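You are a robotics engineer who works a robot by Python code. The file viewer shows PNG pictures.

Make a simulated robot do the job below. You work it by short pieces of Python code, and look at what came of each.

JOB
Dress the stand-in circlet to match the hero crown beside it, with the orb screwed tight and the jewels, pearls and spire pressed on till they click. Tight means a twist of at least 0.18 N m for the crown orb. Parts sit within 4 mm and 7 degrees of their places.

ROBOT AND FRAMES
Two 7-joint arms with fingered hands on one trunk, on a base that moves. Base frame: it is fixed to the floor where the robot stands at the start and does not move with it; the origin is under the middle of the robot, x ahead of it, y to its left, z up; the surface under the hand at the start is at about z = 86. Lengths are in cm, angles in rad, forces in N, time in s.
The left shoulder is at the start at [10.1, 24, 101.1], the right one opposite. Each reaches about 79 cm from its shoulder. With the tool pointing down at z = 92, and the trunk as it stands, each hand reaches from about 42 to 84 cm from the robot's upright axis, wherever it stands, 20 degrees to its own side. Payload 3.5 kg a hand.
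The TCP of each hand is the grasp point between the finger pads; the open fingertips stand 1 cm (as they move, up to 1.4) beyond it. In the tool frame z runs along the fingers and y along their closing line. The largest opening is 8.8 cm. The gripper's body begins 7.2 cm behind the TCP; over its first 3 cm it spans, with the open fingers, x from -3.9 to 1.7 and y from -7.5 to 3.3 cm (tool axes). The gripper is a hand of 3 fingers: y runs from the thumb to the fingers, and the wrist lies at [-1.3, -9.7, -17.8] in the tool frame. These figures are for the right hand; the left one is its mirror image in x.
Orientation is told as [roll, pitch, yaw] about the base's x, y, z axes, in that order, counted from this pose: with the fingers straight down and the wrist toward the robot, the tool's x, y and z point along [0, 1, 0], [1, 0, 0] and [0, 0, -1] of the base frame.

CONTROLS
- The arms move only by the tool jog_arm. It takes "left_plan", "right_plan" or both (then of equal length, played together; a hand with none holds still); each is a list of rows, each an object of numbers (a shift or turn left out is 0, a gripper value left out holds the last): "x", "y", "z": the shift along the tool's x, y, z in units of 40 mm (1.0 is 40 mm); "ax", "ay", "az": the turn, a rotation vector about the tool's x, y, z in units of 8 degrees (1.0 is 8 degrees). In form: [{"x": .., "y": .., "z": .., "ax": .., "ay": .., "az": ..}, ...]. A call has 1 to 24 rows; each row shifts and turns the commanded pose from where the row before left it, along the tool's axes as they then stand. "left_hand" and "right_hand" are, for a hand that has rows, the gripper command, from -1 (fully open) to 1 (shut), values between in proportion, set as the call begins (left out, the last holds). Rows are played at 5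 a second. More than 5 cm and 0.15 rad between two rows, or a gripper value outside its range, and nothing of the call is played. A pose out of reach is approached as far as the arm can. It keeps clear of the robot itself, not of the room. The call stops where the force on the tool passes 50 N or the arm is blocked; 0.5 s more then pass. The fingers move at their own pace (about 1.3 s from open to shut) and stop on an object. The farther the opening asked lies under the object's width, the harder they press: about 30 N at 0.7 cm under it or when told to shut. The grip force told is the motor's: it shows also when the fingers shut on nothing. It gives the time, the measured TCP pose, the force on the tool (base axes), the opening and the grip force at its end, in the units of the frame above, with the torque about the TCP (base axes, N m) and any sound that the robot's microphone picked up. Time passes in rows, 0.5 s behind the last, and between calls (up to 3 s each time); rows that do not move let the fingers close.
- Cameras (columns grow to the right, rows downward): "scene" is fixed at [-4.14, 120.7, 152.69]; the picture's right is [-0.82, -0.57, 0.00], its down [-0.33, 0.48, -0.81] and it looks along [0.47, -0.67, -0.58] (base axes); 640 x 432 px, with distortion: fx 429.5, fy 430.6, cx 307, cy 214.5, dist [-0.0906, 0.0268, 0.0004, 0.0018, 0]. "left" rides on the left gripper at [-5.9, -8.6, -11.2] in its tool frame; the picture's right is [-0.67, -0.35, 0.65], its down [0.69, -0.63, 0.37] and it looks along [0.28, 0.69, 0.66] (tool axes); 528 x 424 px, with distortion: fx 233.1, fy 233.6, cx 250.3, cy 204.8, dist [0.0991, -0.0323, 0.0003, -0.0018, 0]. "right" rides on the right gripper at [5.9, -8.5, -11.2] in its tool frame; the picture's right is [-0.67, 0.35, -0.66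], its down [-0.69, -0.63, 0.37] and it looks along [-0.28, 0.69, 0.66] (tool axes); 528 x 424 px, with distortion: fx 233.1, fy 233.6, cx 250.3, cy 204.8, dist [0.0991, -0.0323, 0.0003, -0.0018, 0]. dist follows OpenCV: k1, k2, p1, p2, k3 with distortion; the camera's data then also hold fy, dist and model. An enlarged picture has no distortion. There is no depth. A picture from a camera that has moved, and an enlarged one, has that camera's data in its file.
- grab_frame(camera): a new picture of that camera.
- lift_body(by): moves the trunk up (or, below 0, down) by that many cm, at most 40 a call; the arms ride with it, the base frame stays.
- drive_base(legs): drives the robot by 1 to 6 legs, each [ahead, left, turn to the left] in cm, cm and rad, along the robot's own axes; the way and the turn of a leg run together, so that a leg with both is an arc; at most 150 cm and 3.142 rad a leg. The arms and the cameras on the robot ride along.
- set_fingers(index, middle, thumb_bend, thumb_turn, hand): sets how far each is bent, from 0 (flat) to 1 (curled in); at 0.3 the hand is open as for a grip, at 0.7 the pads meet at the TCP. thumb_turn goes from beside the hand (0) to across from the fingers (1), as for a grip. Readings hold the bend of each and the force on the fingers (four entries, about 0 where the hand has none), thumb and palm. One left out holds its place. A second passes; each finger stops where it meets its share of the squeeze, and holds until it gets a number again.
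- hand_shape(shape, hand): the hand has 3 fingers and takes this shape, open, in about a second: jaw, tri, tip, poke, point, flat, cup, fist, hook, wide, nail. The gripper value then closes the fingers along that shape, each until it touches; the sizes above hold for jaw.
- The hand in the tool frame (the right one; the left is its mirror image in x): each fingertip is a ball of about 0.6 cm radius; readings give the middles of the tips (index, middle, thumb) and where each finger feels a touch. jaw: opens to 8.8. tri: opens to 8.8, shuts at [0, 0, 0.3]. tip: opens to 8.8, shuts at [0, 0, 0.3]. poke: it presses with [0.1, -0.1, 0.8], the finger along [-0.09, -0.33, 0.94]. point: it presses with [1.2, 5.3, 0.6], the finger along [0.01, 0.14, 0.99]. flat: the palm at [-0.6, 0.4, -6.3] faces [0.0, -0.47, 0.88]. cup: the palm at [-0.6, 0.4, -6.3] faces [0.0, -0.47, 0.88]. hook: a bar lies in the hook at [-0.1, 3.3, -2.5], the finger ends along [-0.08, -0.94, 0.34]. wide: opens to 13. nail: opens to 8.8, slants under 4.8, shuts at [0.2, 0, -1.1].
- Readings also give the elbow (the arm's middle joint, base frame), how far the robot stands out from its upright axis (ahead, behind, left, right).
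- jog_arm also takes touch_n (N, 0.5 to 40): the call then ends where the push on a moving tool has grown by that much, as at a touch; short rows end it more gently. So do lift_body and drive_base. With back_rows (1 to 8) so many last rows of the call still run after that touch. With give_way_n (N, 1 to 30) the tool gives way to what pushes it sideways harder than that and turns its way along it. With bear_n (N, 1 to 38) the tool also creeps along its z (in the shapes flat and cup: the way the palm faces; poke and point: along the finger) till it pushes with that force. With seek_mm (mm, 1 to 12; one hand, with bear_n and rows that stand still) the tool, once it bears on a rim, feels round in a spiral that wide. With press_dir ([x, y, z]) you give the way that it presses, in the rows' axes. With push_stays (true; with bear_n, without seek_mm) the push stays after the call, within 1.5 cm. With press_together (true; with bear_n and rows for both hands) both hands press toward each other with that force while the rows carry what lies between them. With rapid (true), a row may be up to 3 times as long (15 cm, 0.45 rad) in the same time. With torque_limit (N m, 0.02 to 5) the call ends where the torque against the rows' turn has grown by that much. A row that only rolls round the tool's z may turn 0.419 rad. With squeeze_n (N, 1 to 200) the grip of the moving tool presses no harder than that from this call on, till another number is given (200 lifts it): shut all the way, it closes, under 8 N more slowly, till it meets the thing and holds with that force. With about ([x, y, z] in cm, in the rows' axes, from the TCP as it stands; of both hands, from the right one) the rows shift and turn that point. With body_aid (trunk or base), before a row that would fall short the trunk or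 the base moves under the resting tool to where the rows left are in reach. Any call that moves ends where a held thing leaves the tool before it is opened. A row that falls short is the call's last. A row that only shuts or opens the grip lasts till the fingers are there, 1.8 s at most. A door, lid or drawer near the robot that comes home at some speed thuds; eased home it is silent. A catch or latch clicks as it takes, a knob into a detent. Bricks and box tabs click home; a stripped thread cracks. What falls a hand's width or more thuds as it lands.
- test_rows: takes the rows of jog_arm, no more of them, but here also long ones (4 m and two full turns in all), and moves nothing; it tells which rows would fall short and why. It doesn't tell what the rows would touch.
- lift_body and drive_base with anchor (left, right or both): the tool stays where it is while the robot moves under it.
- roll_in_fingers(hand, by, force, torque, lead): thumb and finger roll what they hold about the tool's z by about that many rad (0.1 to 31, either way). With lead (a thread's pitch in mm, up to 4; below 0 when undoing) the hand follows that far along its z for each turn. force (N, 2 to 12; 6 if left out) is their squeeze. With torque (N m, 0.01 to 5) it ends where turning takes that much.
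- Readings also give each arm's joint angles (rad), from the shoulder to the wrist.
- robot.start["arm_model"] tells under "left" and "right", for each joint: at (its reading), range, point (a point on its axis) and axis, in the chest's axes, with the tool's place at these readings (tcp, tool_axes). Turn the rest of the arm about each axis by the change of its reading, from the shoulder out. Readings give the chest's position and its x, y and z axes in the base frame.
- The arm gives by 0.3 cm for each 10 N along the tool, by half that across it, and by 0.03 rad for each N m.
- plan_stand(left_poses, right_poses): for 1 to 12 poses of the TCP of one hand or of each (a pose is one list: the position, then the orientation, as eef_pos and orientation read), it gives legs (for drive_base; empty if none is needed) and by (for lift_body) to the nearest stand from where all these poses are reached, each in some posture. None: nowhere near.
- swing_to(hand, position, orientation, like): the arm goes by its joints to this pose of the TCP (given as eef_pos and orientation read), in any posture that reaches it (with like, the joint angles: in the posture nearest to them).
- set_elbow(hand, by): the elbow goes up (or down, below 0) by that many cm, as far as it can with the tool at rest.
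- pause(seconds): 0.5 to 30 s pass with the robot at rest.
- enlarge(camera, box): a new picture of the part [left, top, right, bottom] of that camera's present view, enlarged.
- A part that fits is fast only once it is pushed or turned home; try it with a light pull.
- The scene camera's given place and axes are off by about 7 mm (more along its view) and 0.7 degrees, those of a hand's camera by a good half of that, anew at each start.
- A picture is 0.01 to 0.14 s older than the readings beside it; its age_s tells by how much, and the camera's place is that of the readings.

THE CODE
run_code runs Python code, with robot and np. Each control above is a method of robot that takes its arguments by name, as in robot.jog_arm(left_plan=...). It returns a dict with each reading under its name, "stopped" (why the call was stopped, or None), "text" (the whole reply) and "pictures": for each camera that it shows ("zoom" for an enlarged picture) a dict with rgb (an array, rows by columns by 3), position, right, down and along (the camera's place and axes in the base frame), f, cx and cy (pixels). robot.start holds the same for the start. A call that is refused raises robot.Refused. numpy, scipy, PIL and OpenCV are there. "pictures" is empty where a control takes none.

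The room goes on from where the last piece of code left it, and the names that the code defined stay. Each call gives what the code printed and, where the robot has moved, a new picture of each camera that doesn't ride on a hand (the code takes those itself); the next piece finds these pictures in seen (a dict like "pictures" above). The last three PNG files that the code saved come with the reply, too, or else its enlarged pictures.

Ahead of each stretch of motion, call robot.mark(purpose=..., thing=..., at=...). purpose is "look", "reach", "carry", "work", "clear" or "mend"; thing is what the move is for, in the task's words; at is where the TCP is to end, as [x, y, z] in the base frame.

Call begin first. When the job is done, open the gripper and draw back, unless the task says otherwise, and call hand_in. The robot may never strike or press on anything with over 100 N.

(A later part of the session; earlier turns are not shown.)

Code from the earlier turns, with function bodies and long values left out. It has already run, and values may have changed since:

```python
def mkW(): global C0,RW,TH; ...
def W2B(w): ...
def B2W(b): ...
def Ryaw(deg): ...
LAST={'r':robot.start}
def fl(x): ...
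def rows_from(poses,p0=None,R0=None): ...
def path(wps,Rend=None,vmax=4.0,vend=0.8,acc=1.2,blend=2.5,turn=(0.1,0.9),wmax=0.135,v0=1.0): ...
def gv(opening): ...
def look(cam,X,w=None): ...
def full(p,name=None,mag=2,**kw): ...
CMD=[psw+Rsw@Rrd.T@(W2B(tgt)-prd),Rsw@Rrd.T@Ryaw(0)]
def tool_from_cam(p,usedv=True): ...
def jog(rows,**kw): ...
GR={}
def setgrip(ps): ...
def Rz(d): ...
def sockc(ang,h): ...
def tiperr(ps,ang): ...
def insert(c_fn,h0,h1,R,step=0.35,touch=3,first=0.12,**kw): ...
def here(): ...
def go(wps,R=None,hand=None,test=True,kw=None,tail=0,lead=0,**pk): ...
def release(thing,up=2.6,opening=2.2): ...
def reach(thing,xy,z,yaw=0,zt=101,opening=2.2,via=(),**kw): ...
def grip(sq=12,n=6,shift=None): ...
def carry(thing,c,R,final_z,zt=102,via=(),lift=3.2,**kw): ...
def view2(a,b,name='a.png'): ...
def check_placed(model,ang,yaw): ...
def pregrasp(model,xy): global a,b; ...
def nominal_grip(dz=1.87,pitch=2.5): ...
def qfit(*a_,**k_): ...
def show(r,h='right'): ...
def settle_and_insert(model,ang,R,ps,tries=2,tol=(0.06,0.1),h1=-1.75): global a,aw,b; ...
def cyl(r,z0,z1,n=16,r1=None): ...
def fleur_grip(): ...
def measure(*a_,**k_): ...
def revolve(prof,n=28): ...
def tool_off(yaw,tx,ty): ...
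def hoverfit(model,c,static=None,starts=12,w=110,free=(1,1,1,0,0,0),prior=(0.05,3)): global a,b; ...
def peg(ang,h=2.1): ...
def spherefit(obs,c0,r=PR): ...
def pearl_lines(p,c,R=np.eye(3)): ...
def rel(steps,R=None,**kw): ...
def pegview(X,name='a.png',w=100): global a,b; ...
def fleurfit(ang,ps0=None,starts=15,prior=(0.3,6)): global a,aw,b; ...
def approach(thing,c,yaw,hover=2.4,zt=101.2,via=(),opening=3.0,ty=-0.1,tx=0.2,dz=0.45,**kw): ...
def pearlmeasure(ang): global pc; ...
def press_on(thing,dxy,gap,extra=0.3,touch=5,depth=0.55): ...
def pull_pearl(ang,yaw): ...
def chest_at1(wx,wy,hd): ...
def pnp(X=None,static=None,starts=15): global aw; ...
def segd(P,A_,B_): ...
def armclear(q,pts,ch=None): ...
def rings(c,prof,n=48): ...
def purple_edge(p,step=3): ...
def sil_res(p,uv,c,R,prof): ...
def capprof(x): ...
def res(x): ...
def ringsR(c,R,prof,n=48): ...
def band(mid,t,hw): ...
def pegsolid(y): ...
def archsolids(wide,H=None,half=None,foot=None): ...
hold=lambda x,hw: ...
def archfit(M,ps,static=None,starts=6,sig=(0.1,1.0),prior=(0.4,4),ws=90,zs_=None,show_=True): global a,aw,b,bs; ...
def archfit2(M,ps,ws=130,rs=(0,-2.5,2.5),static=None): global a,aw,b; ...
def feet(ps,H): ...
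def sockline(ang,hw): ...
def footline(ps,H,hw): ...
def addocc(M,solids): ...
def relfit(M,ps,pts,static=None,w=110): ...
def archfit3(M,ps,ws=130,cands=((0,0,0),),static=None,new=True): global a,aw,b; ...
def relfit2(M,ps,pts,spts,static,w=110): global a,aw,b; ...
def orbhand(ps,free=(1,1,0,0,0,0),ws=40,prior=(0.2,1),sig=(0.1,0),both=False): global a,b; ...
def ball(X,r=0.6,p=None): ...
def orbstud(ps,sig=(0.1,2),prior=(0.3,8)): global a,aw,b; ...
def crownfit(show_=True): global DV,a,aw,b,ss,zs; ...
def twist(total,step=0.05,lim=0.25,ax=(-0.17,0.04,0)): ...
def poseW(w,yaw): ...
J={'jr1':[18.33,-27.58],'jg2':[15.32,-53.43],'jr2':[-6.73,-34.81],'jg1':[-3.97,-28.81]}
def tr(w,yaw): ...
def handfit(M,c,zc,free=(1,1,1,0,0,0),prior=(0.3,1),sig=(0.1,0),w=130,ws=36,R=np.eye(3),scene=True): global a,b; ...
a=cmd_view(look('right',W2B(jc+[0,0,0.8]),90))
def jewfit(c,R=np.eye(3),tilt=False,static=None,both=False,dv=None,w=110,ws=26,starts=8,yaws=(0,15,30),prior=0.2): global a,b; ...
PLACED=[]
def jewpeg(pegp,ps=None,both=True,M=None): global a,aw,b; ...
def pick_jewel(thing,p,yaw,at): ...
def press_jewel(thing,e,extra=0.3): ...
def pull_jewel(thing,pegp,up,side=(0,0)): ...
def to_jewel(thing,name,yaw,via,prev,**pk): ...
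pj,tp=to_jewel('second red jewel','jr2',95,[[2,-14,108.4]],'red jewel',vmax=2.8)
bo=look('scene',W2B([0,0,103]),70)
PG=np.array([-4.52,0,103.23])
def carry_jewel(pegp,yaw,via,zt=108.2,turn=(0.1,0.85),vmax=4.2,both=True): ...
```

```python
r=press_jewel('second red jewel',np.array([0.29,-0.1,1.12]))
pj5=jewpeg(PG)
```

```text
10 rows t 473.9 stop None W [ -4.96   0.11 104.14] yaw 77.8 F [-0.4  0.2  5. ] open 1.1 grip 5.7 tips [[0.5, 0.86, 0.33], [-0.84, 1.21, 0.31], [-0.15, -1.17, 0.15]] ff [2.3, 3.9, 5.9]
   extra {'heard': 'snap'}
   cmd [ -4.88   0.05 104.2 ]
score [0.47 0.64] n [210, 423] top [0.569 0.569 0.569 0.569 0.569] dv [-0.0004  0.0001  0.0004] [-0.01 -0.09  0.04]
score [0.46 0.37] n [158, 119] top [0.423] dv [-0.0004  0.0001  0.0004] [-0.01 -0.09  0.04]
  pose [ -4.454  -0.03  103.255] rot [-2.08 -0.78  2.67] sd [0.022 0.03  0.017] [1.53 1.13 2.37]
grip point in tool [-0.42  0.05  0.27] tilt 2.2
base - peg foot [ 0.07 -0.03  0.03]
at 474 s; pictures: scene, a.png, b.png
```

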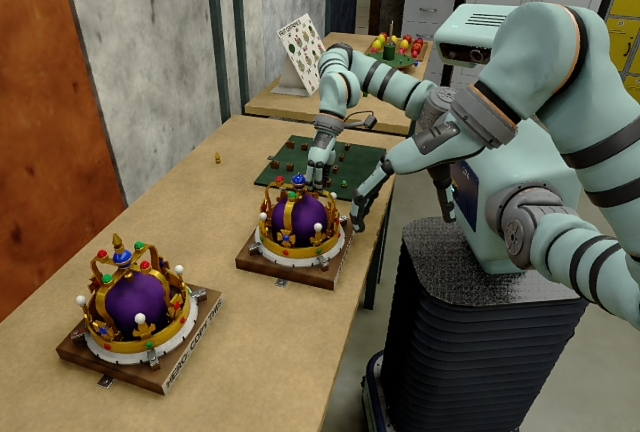

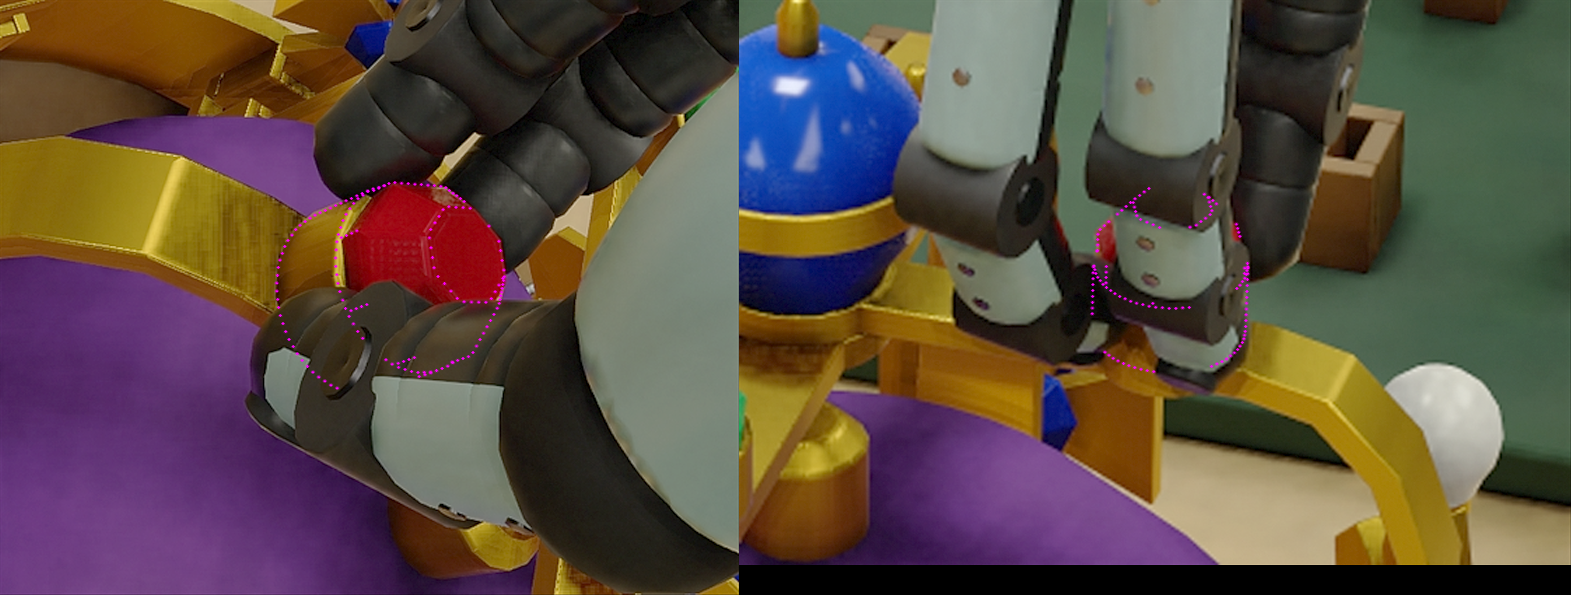

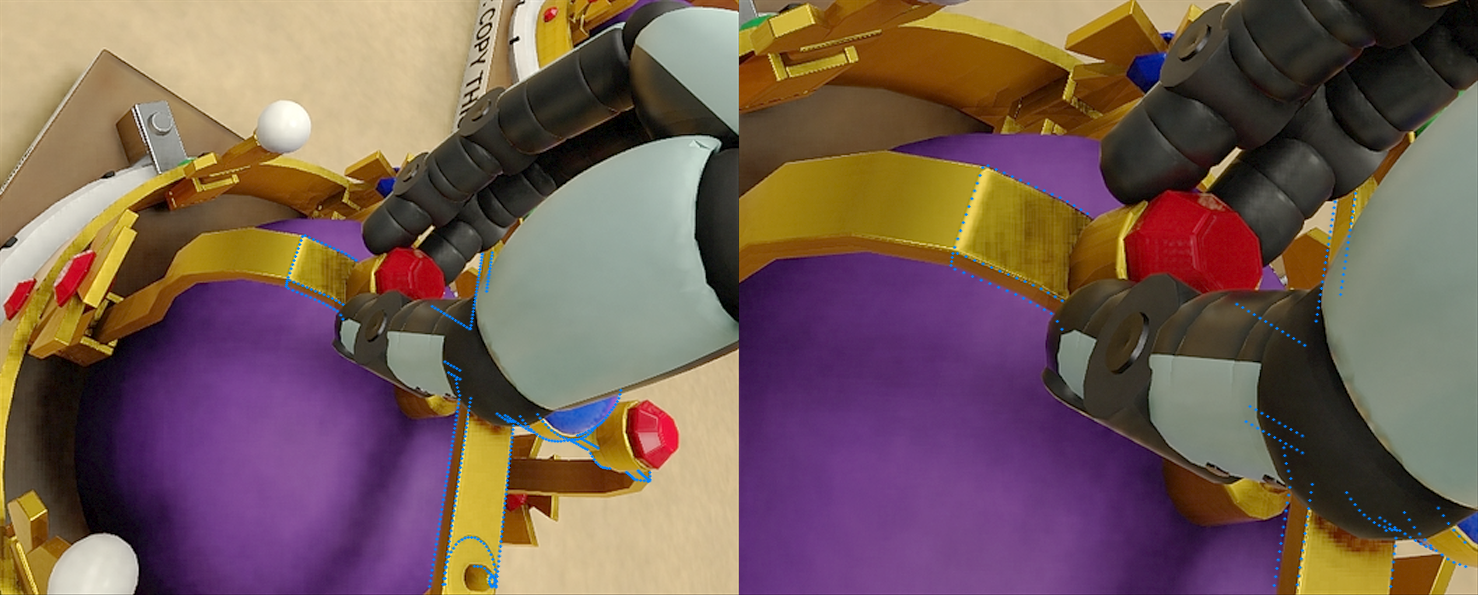

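```python
r=pull_jewel('second red jewel',PG,0.56)
```

```text
5 rows t 475.4 stop None W [ -4.94   0.2  104.66] yaw 77.8 F [-0.2 -0.5 -2.6] open 0.82 grip 5.3 tips [[0.66, 0.95, 0.39], [-0.89, 1.13, 0.38], [-0.01, -1.17, 0.21]] ff [1.9, 3.5, 4.9]
   cmd [ -4.88   0.05 104.76]
at 475 s; pictures: scene, a.png
```

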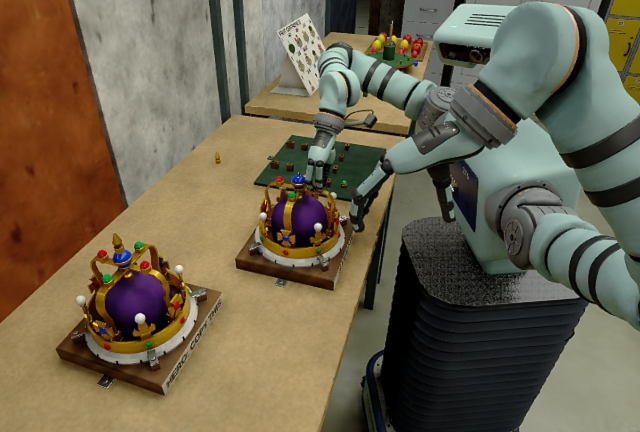

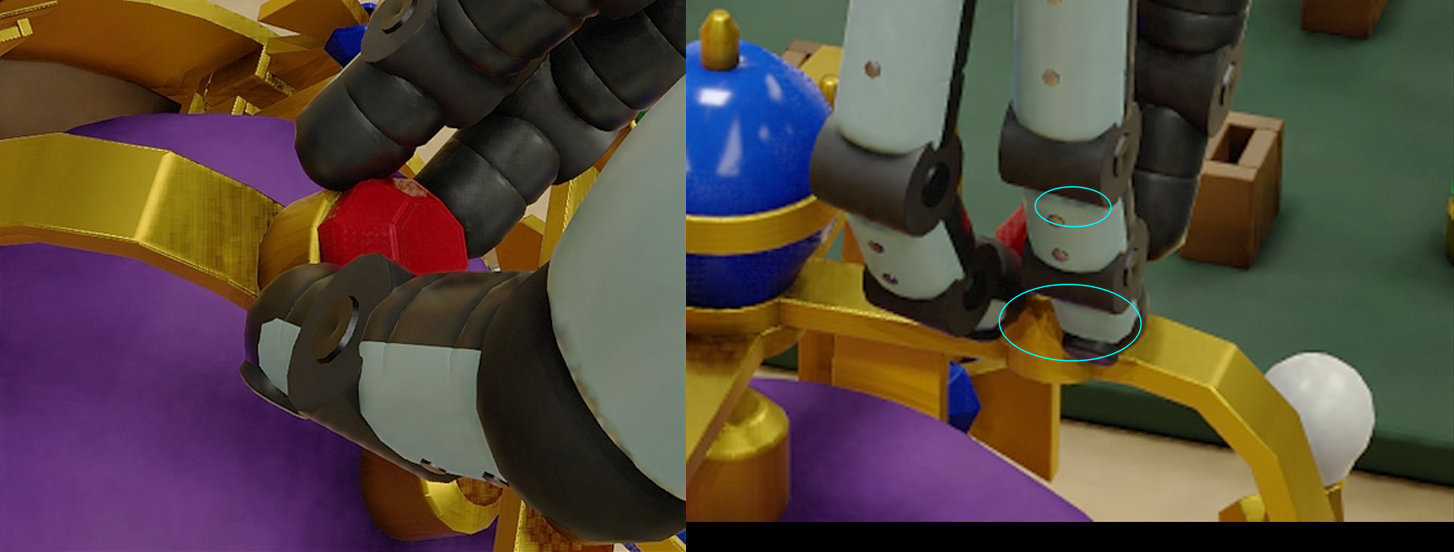

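```python
PLACED.append(PG+[0,0,0.02])
pj,tp=to_jewel('second green jewel','jg1',90,[[-4.5,-13,108.2]],'second red jewel',vmax=2.8)
bo=look('scene',W2B([0,0,103]),70); full(bo,'b.png',1.5,step=0)
```

```text
4 rows t 477.9 stop None W [ -5.05   0.01 106.99] yaw 77.9 F [-0.5 -0.4 -0.7] open 2.84 grip 0.0 tips [[0.47, 2.1, 0.37], [-0.88, 2.07, 0.38], [-0.07, -2.28, 0.3]] ff [0.1, 0.0, 0.1]
   cmd [ -4.88   0.05 107.2 ]
18 rows t 482.3 stop None W [ -3.91 -28.82  90.48] yaw 90.0 F [-0.4 -0.2  0. ] open 2.77 grip 0.1 tips [[0.47, 2.1, 0.37], [-0.88, 2.07, 0.38], [-0.06, -2.14, 0.21]] ff [0.1, 0.0, 0.0]
   cmd [ -4.09 -28.81  90.5 ]
[1.178, 2.101, -1.382, 2.426, 2.424, -0.679, -0.855] [-19. -58. 122.]
score [0.62] n [191] top [0.617] dv [0. 0. 0.] [0. 0. 0.]
  pose [ -4.156 -28.723  87.145] rot [ 0.    0.   -1.62] sd [0.031 0.045 0.073] [0.   0.   1.88]
code152:13: RuntimeWarning: invalid value encountered in arccos
  tp,tR=tool_from_cam(a); print('grip point in tool',np.round(tR.T@(W2B(p[0]+p[1]@[0,0,0.78])-tp),2),'tilt %.1f'%np.degrees(np.arccos(p[1][2,2])))
grip point in tool [0.16 0.12 2.57] tilt nan
at 482 s; pictures: scene, a.png, b.png
```

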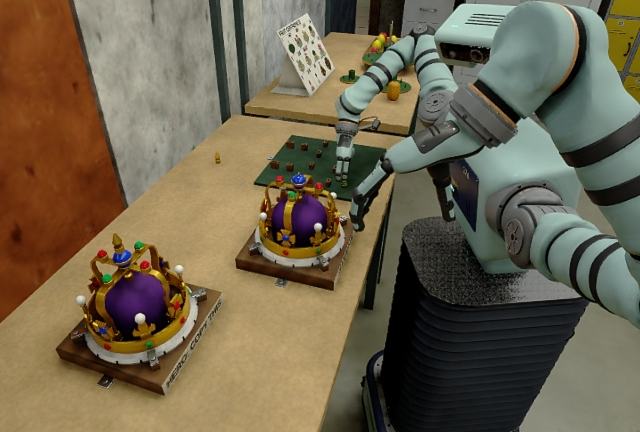

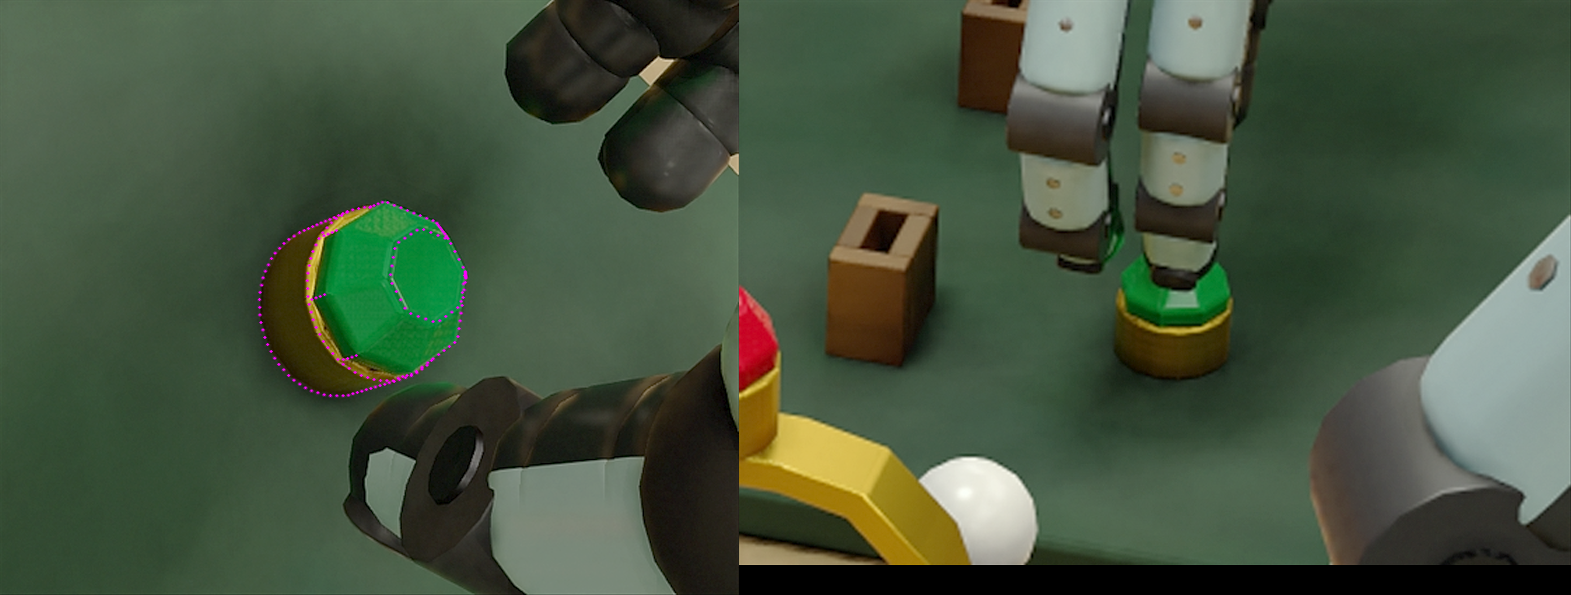

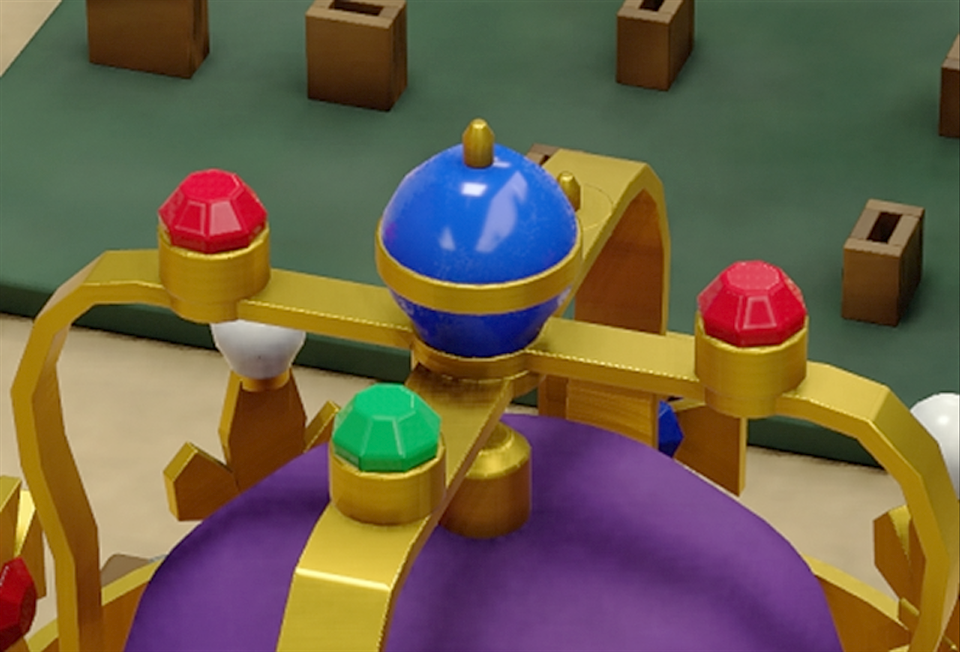

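```python
p2=pick_jewel('second green jewel',pj,90,[0,-4.5,103.9])
PG=np.array([-0.01,-4.5,102.83]); R=Ryaw(15); tp=B2W(W2B(PG+[0,0,1.3])-R@GR['p']); h=here()
for turn in ((0.35,0.92),(0.45,0.95),(0.55,0.97)):
    poses=path([[h[0]+1,h[1]+2,101],[1,-14,107.6],[tp[0],tp[1],107.6],tp],R,v0=1.4,vend=0.35,acc=0.9,vmax=3,blend=[4,6,2],turn=turn)
    print(turn,len(poses),robot.test_rows(right_plan=rows_from(poses[:24]))['text'])
```

```text
move [-0.26  0.09 -2.32]
4 rows t 483.6 stop None W [ -4.31 -28.66  88.4 ] yaw 90.0 F [-0.1 -0.5  0.3] open 2.77 grip 0.2 tips [[0.47, 2.1, 0.37], [-0.88, 2.07, 0.38], [-0.06, -2.14, 0.21]] ff [0.0, 0.1, 0.0]
   cmd [ -4.35 -28.72  88.18]
score [0.62] n [156] top [0.621] dv [0. 0. 0.] [0. 0. 0.]
  pose [ -4.108 -28.835  87.009] rot [ 0.    0.   -2.31] sd [0.041 0.057 0.079] [0.   0.   1.71]
grip point in tool [-0.23 -0.18  0.43] tilt nan
7 rows t 485.3 stop None W [ -4.34 -28.82  88.25] yaw 90.0 F [0.2 0.1 0.4] open 0.99 grip 5.3 tips [[0.52, 0.94, 0.25], [-1.0, 1.31, 0.33], [-0.01, -1.11, 0.22]] ff [2.6, 2.2, 4.7]
   cmd [ -4.26 -28.87  88.14]
4 rows t 486.5 stop None W [ -4.25 -28.9   91.59] yaw 90.0 F [ 0.1  0.3 -1.3] open 0.8 grip 5.2 tips [[0.47, 0.8, 0.49], [-1.0, 1.31, 0.33], [-0.01, -1.11, 0.22]] ff [2.9, 2.6, 4.7]
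   cmd [ -4.26 -28.87  91.64]
score [0.31] n [133] top [0.308] dv [0. 0. 0.] [0. 0. 0.]
  pose [ -3.995 -28.744  90.74 ] rot [1.78 2.28 8.04] sd [0.09  0.085 0.121] [2.12 2.6  2.82]
grip point in tool [-0.24  0.02  0.11] tilt 2.9
(0.35, 0.92) 18 every row is in reach
right fingertips at the last pose, as now bent (base frame): [[44.1, 53.4, 104.7], [45.3, 52.4, 104.8], [42.8, 51.9, 104.9]]
(0.45, 0.95) 18 every row is in reach
right fingertips at the last pose, as now bent (base frame): [[44.1, 53.3, 104.7], [45.3, 52.3, 104.8], [42.8, 51.9, 104.9]]
(0.55, 0.97) 19 every row is in reach
right fingertips at the last pose, as now bent (base frame): [[44.1, 53.3, 104.7], [45.3, 52.3, 104.8], [42.8, 51.9, 104.9]]
at 487 s; pictures: scene, a.png
```

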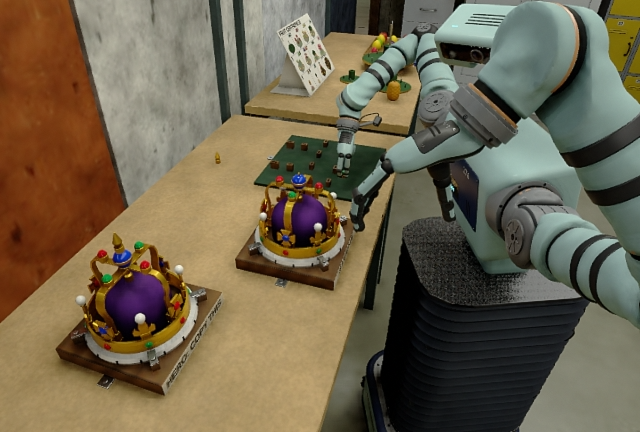

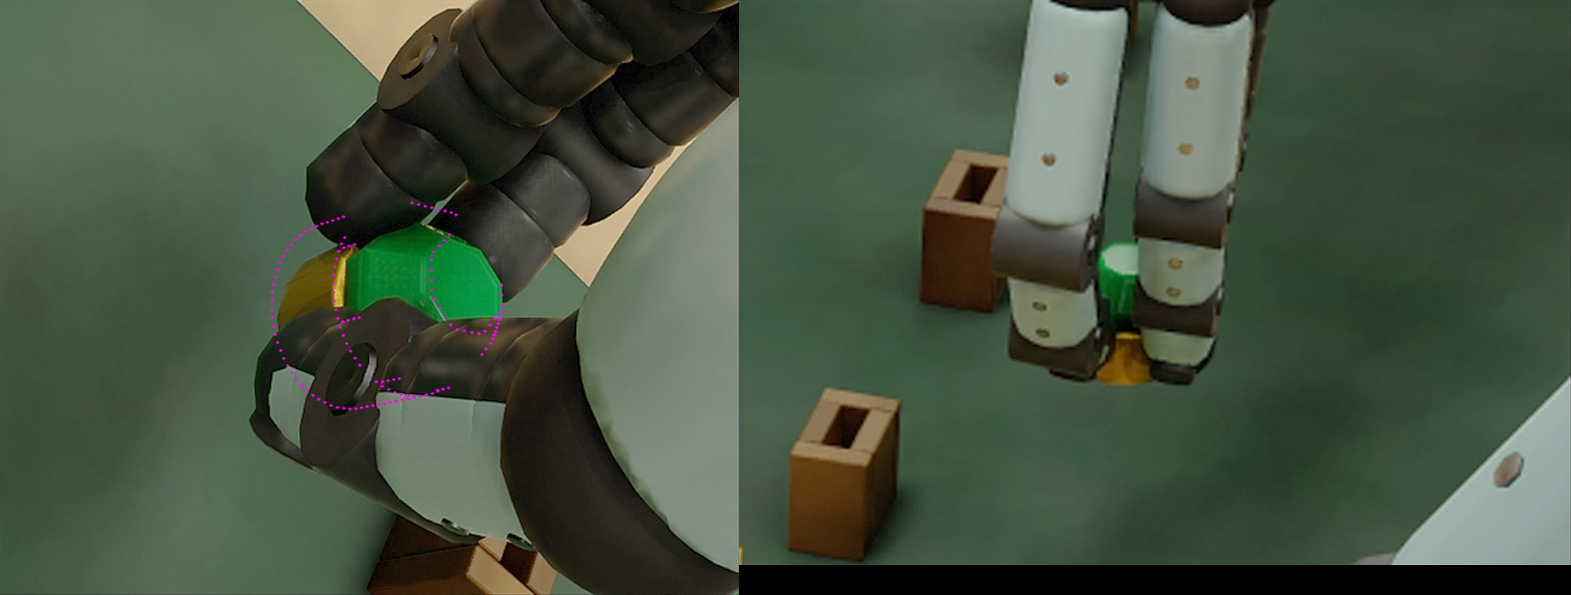

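```python
p3=jewfit(here()+np.r_[tool_off(90,-0.5,0.05),-1.0],np.eye(3),tilt=True,yaws=(0,-12,12,24),both=True,starts=12)
p4=jewfit(p3[0],p3[1],tilt=True,yaws=(0,),both=False,starts=12)
print(LAST['r']['right_touch'],LAST['r']['right_fingertips'])
```

```text
score [0.4  0.35] n [140, 154] top [0.381] dv [0. 0. 0.] [0. 0. 0.]
  pose [ -3.653 -28.726  90.458] rot [-1.35 -0.28 28.37] sd [0.024 0.037 0.014] [1.48 1.14 1.9 ]
grip point in tool [-0.54  0.07  0.4 ] tilt 1.4
score [0.36] n [166] top [0.358] dv [0. 0. 0.] [0. 0. 0.]
  pose [ -3.643 -28.745  90.38 ] rot [-6.2   5.31 31.07] sd [0.061 0.095 0.11 ] [2.51 1.65 3.15]
grip point in tool [-0.58  0.14  0.48] tilt 8.2
[[0.18, 0.6, 0.34], [-0.78, 0.99, 0.33], [-0.22, -0.66, 0.34]] [[0.47, 0.8, 0.49], [-1.0, 1.31, 0.33], [-0.01, -1.11, 0.22]]
at 487 s; pictures: a.png
```

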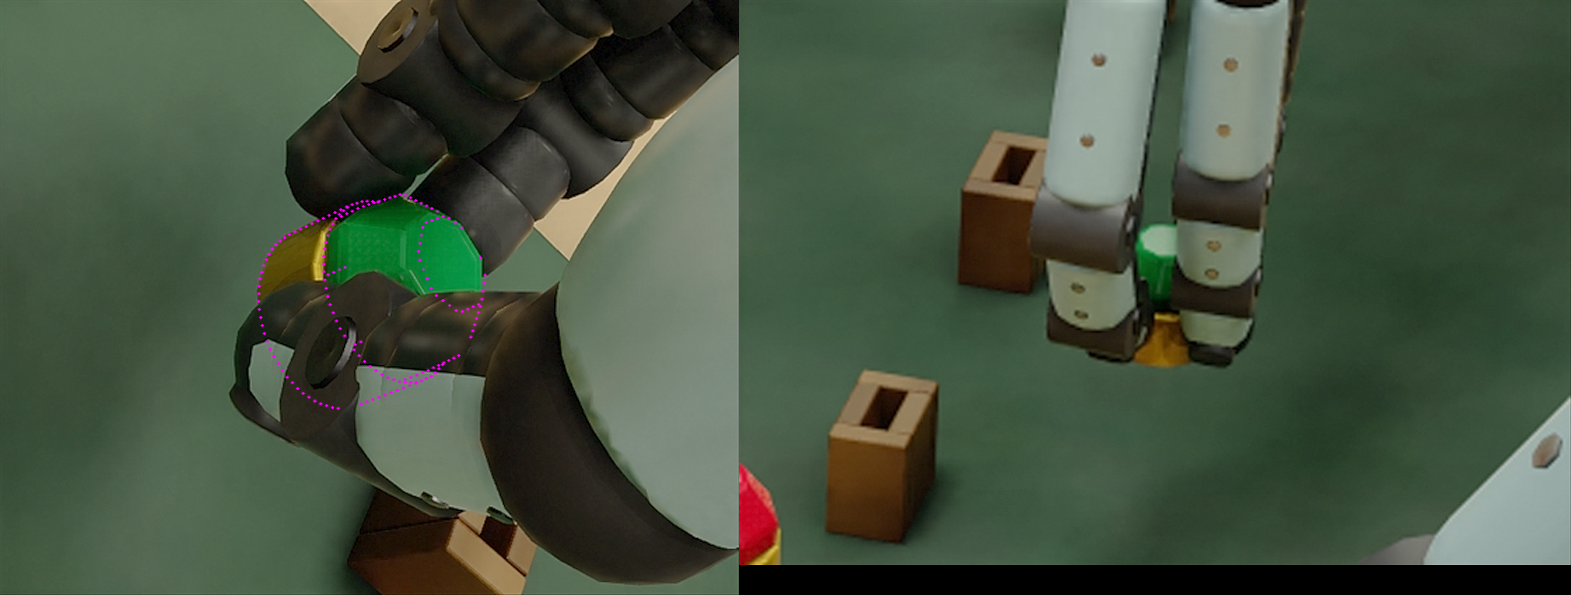

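```python
h=here(); robot.mark(purpose='mend',thing='second green jewel (regrip)',at=fl(W2B([h[0]+0.45,h[1],88.15])))
r=go([[h[0],h[1],88.2]],v0=0.8,vend=0.25,acc=0.5,kw={'touch_n':2.5,'squeeze_n':4})
r=jog([{}]*3,right_hand=gv(2.7))
p=jewfit([-3.65,-28.75,87.07],Rz(28),yaws=(0,15,30),prior=0.15)
```

```text
5 rows t 488.4 stop None W [ -4.33 -28.76  88.41] yaw 90.0 F [0.4 0.6 0.4] open 0.76 grip 4.0 tips [[0.5, 0.8, 0.32], [-0.89, 1.26, 0.3], [-0.14, -1.15, 0.4]] ff [1.6, 2.7, 4.1]
   cmd [ -4.26 -28.87  88.2 ]
3 rows t 490.2 stop None W [ -4.26 -28.67  88.26] yaw 90.0 F [-0.  -0.1 -0. ] open 2.32 grip 0.0 tips [[0.51, 2.01, 0.44], [-0.88, 1.88, 0.38], [0.03, -2.12, 0.25]] ff [0.0, 0.0, 0.1]
   cmd [ -4.26 -28.87  88.2 ]
score [0.61] n [141] top [0.607] dv [0. 0. 0.] [0. 0. 0.]
  pose [ -3.766 -28.726  87.119] rot [ 0.   0.  47.9] sd [0.041 0.058 0.075] [0.   0.   1.76]
grip point in tool [-0.5   0.01  0.36] tilt 0.0
at 490 s; pictures: scene, a.png
```

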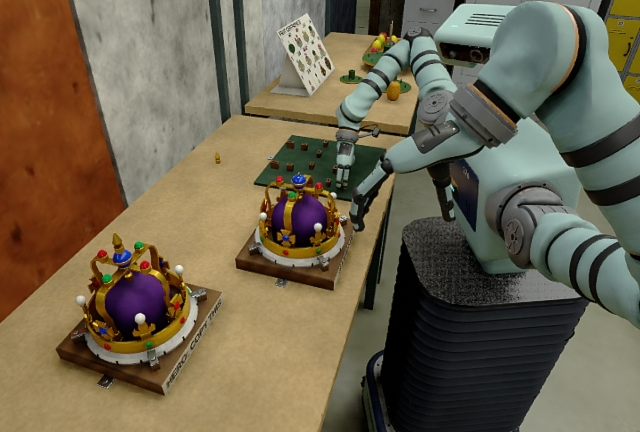

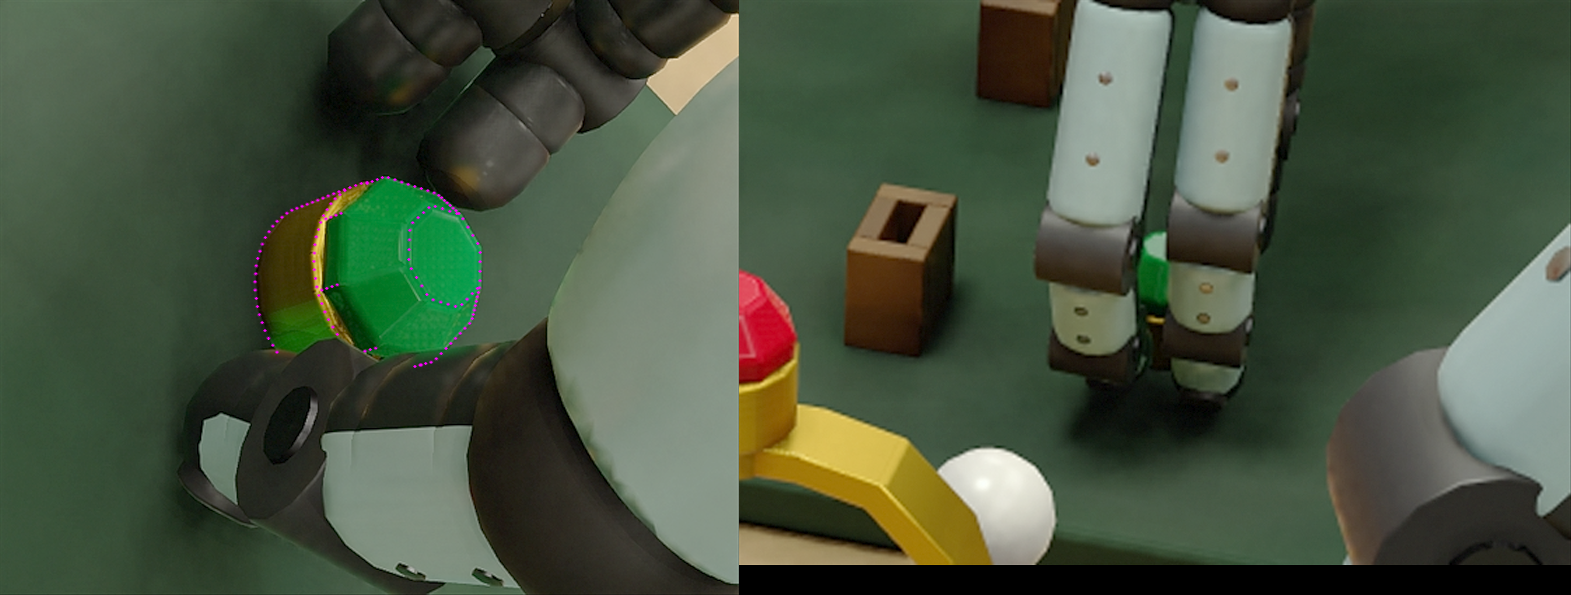

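```python
r=rel([[0.25,0,-0.03],[0.25,0,-0.03],[0,0,0]])
p1=jewfit(p[0],p[1],yaws=(0,))
r=grip(5.2,6)
robot.mark(purpose='carry',thing='second green jewel',at=fl(W2B([0,-4.5,103.9])))
h=here(); r=go([h+[0,0,3.5]],v0=0.3,vend=1.4,acc=0.5)
p2=jewfit(here()+np.r_[tool_off(90,-0.1,0),-1.0],p[1],tilt=True,yaws=(0,-12,12)); tp,tR=tool_from_cam(a)
GR['p']=tR.T@(W2B(p2[0])-tp)+[-0.1,0.05,0.12]; GR['R']=tR.T@RW@p2[1]; print(r['right_touch'])
```

```text
3 rows t 491.0 stop None W [ -3.64 -28.78  88.21] yaw 90.0 F [ 0.7  0.4 -0.3] open 2.32 grip 0.1 tips [[0.51, 2.01, 0.44], [-0.88, 1.88, 0.38], [0.03, -2.12, 0.25]] ff [0.0, 0.1, 0.1]
   cmd [ -3.76 -28.87  88.14]
score [0.62] n [168] top [0.619] dv [0. 0. 0.] [0. 0. 0.]
  pose [ -3.69  -28.707  87.085] rot [ 0.    0.   48.07] sd [0.037 0.052 0.07 ] [0.   0.   1.79]
grip point in tool [-0.09  0.04  0.28] tilt 0.0
6 rows t 492.9 stop None W [ -3.65 -28.77  88.22] yaw 90.0 F [-0.1 -0.1  0.4] open 0.89 grip 5.0 tips [[0.69, 1.15, 0.4], [-0.91, 1.27, 0.41], [-0.01, -1.22, 0.29]] ff [3.6, 3.8, 5.8]
   cmd [ -3.76 -28.87  88.14]
4 rows t 494.2 stop None W [ -3.84 -28.79  91.57] yaw 90.1 F [-0.6 -0.1  0.7] open 0.89 grip 5.2 tips [[0.54, 1.16, 0.34], [-0.91, 1.27, 0.41], [-0.01, -1.22, 0.29]] ff [3.6, 3.7, 5.6]
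   cmd [ -3.76 -28.87  91.64]
score [0.52] n [156] top [0.514] dv [0. 0. 0.] [0. 0. 0.]
  pose [ -3.654 -28.782  90.678] rot [ 1.75  0.91 47.8 ] sd [0.046 0.066 0.086] [1.54 1.27 1.94]
grip point in tool [-0.12  0.03  0.18] tilt 2.0
[[0.33, 0.92, 0.42], [-0.69, 0.88, 0.43], [-0.13, -0.58, 0.25]]
at 494 s; pictures: scene, a.png
```

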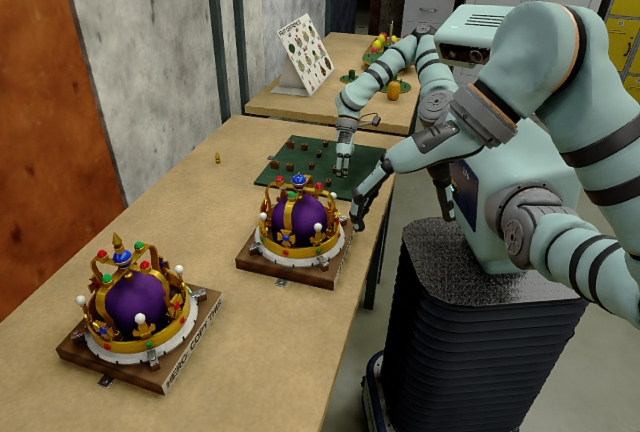

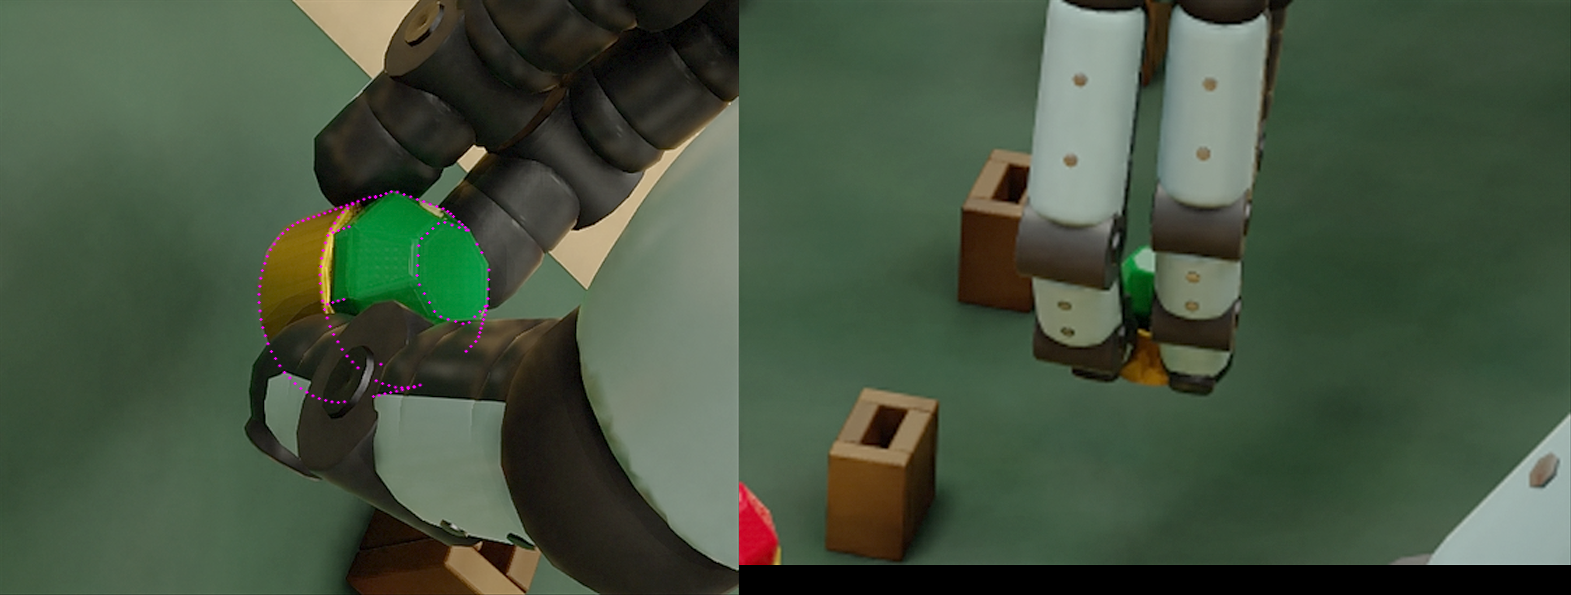

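```python
PG=np.array([-0.01,-4.5,102.83]); R=Ryaw(15); tp=B2W(W2B(PG+[0,0,1.3])-R@GR['p']); h=here()
r=go([[h[0]+1,h[1]+2,101],[1,-14,107.6],[tp[0],tp[1],107.6],tp],R,v0=1.4,vend=0.35,acc=0.9,vmax=3,blend=[4,6,2],turn=(0.33,0.9),tail=1)
pj4=jewpeg(PG); CMD[0]=tool_from_cam(a)[0]; setgrip(pj4)
```

```text
19 rows t 498.6 stop None W [ -0.19  -4.21 105.28] yaw 15.3 F [ 0.1  0.1 -0.9] open 0.77 grip 5.2 tips [[0.51, 1.04, 0.28], [-1.03, 1.21, 0.36], [0.04, -1.07, 0.26]] ff [3.5, 4.6, 6.0]
   cmd [ -0.14  -4.34 105.21]
score [0.64 0.71] n [351, 670] top [0.684 0.683 0.682 0.682 0.681] dv [0.0002 0.0022 0.0006] [-0.15  0.05  0.07]
score [0.49 0.56] n [126, 104] top [0.519] dv [0.0002 0.0022 0.0006] [-0.15  0.05  0.07]
  pose [  0.011  -4.447 103.904] rot [  0.94   4.03 -27.56] sd [0.027 0.022 0.021] [1.21 1.15 1.72]
grip point in tool [-0.36  0.3   0.62] tilt 4.1
base - peg foot [0.02 0.05 1.07]
at 499 s; pictures: scene, a.png, b.png
```

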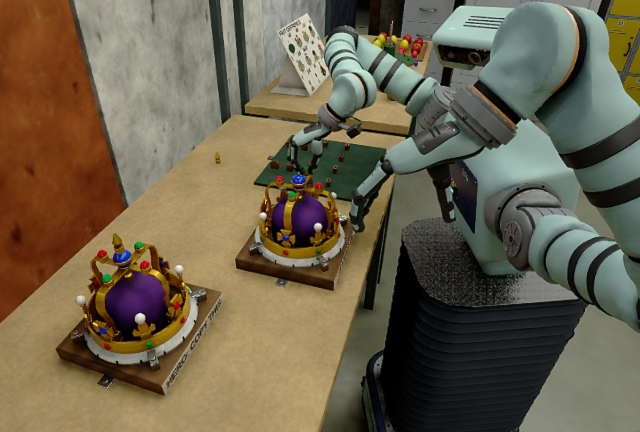

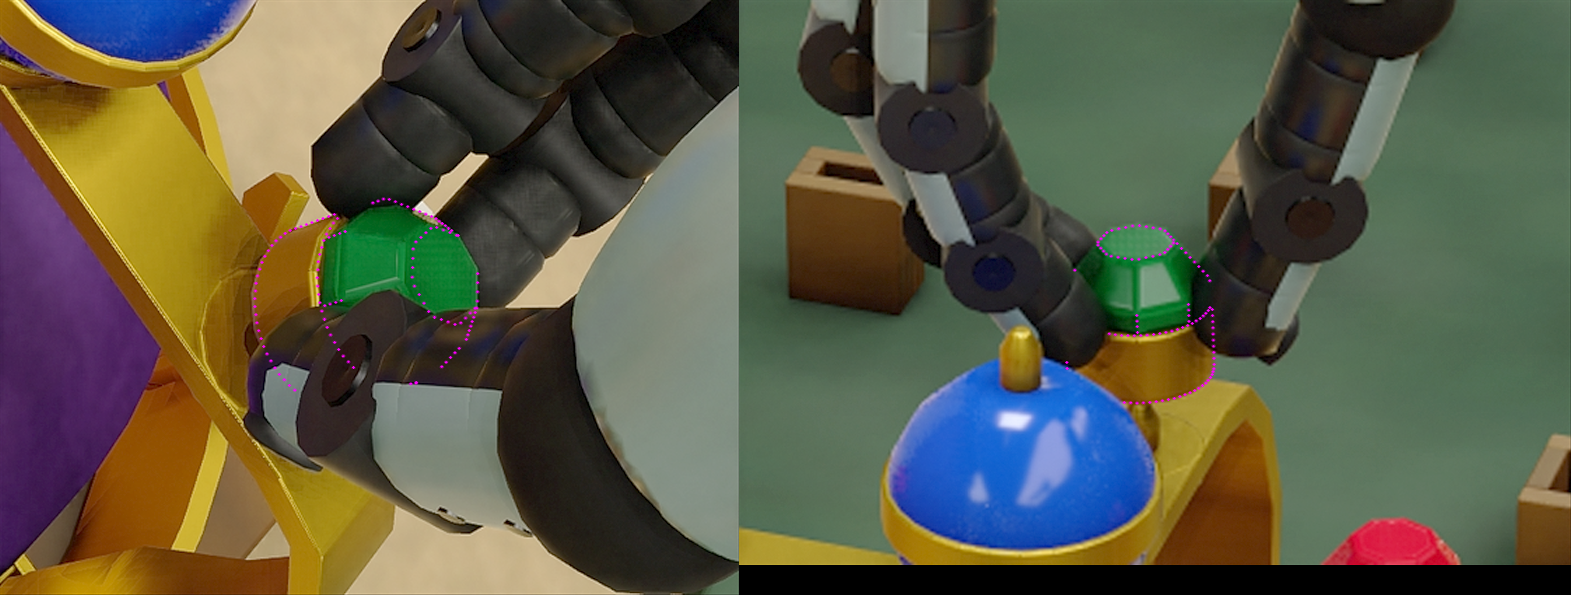

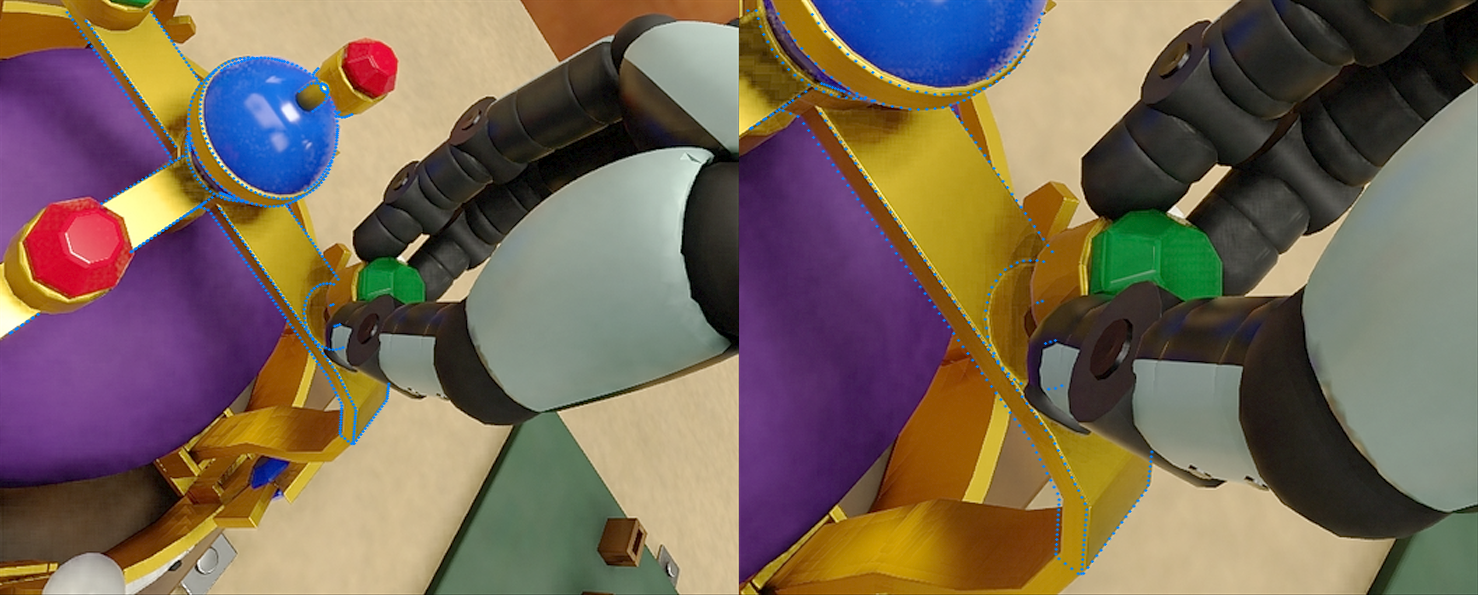

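```python
r=press_jewel('second green jewel',np.array([0.02,0.05,1.07]))
pj5=jewpeg(PG)
```

```text
9 rows t 500.7 stop None W [ -0.1   -4.27 103.97] yaw 15.3 F [0.5 0.4 4.7] open 0.76 grip 5.3 tips [[0.51, 1.04, 0.28], [-0.89, 1.09, 0.38], [-0.09, -1.11, 0.3]] ff [4.0, 5.4, 6.9]
   extra {'heard': 'snap'}
   cmd [ -0.35  -4.26 103.93]
score [0.59 0.7 ] n [273, 567] top [0.662 0.661 0.66  0.66  0.659] dv [-0.0002  0.0015  0.0003] [-0.03 -0.06  0.11]
score [0.48 0.49] n [136, 111] top [0.485] dv [-0.0002  0.0015  0.0003] [-0.03 -0.06  0.11]
  pose [  0.013  -4.506 102.82 ] rot [  0.19   2.75 -26.96] sd [0.029 0.022 0.017] [1.12 1.29 1.57]
grip point in tool [-0.34  0.25  0.48] tilt 2.8
base - peg foot [ 0.02 -0.01 -0.01]
at 501 s; pictures: scene, a.png, b.png
```

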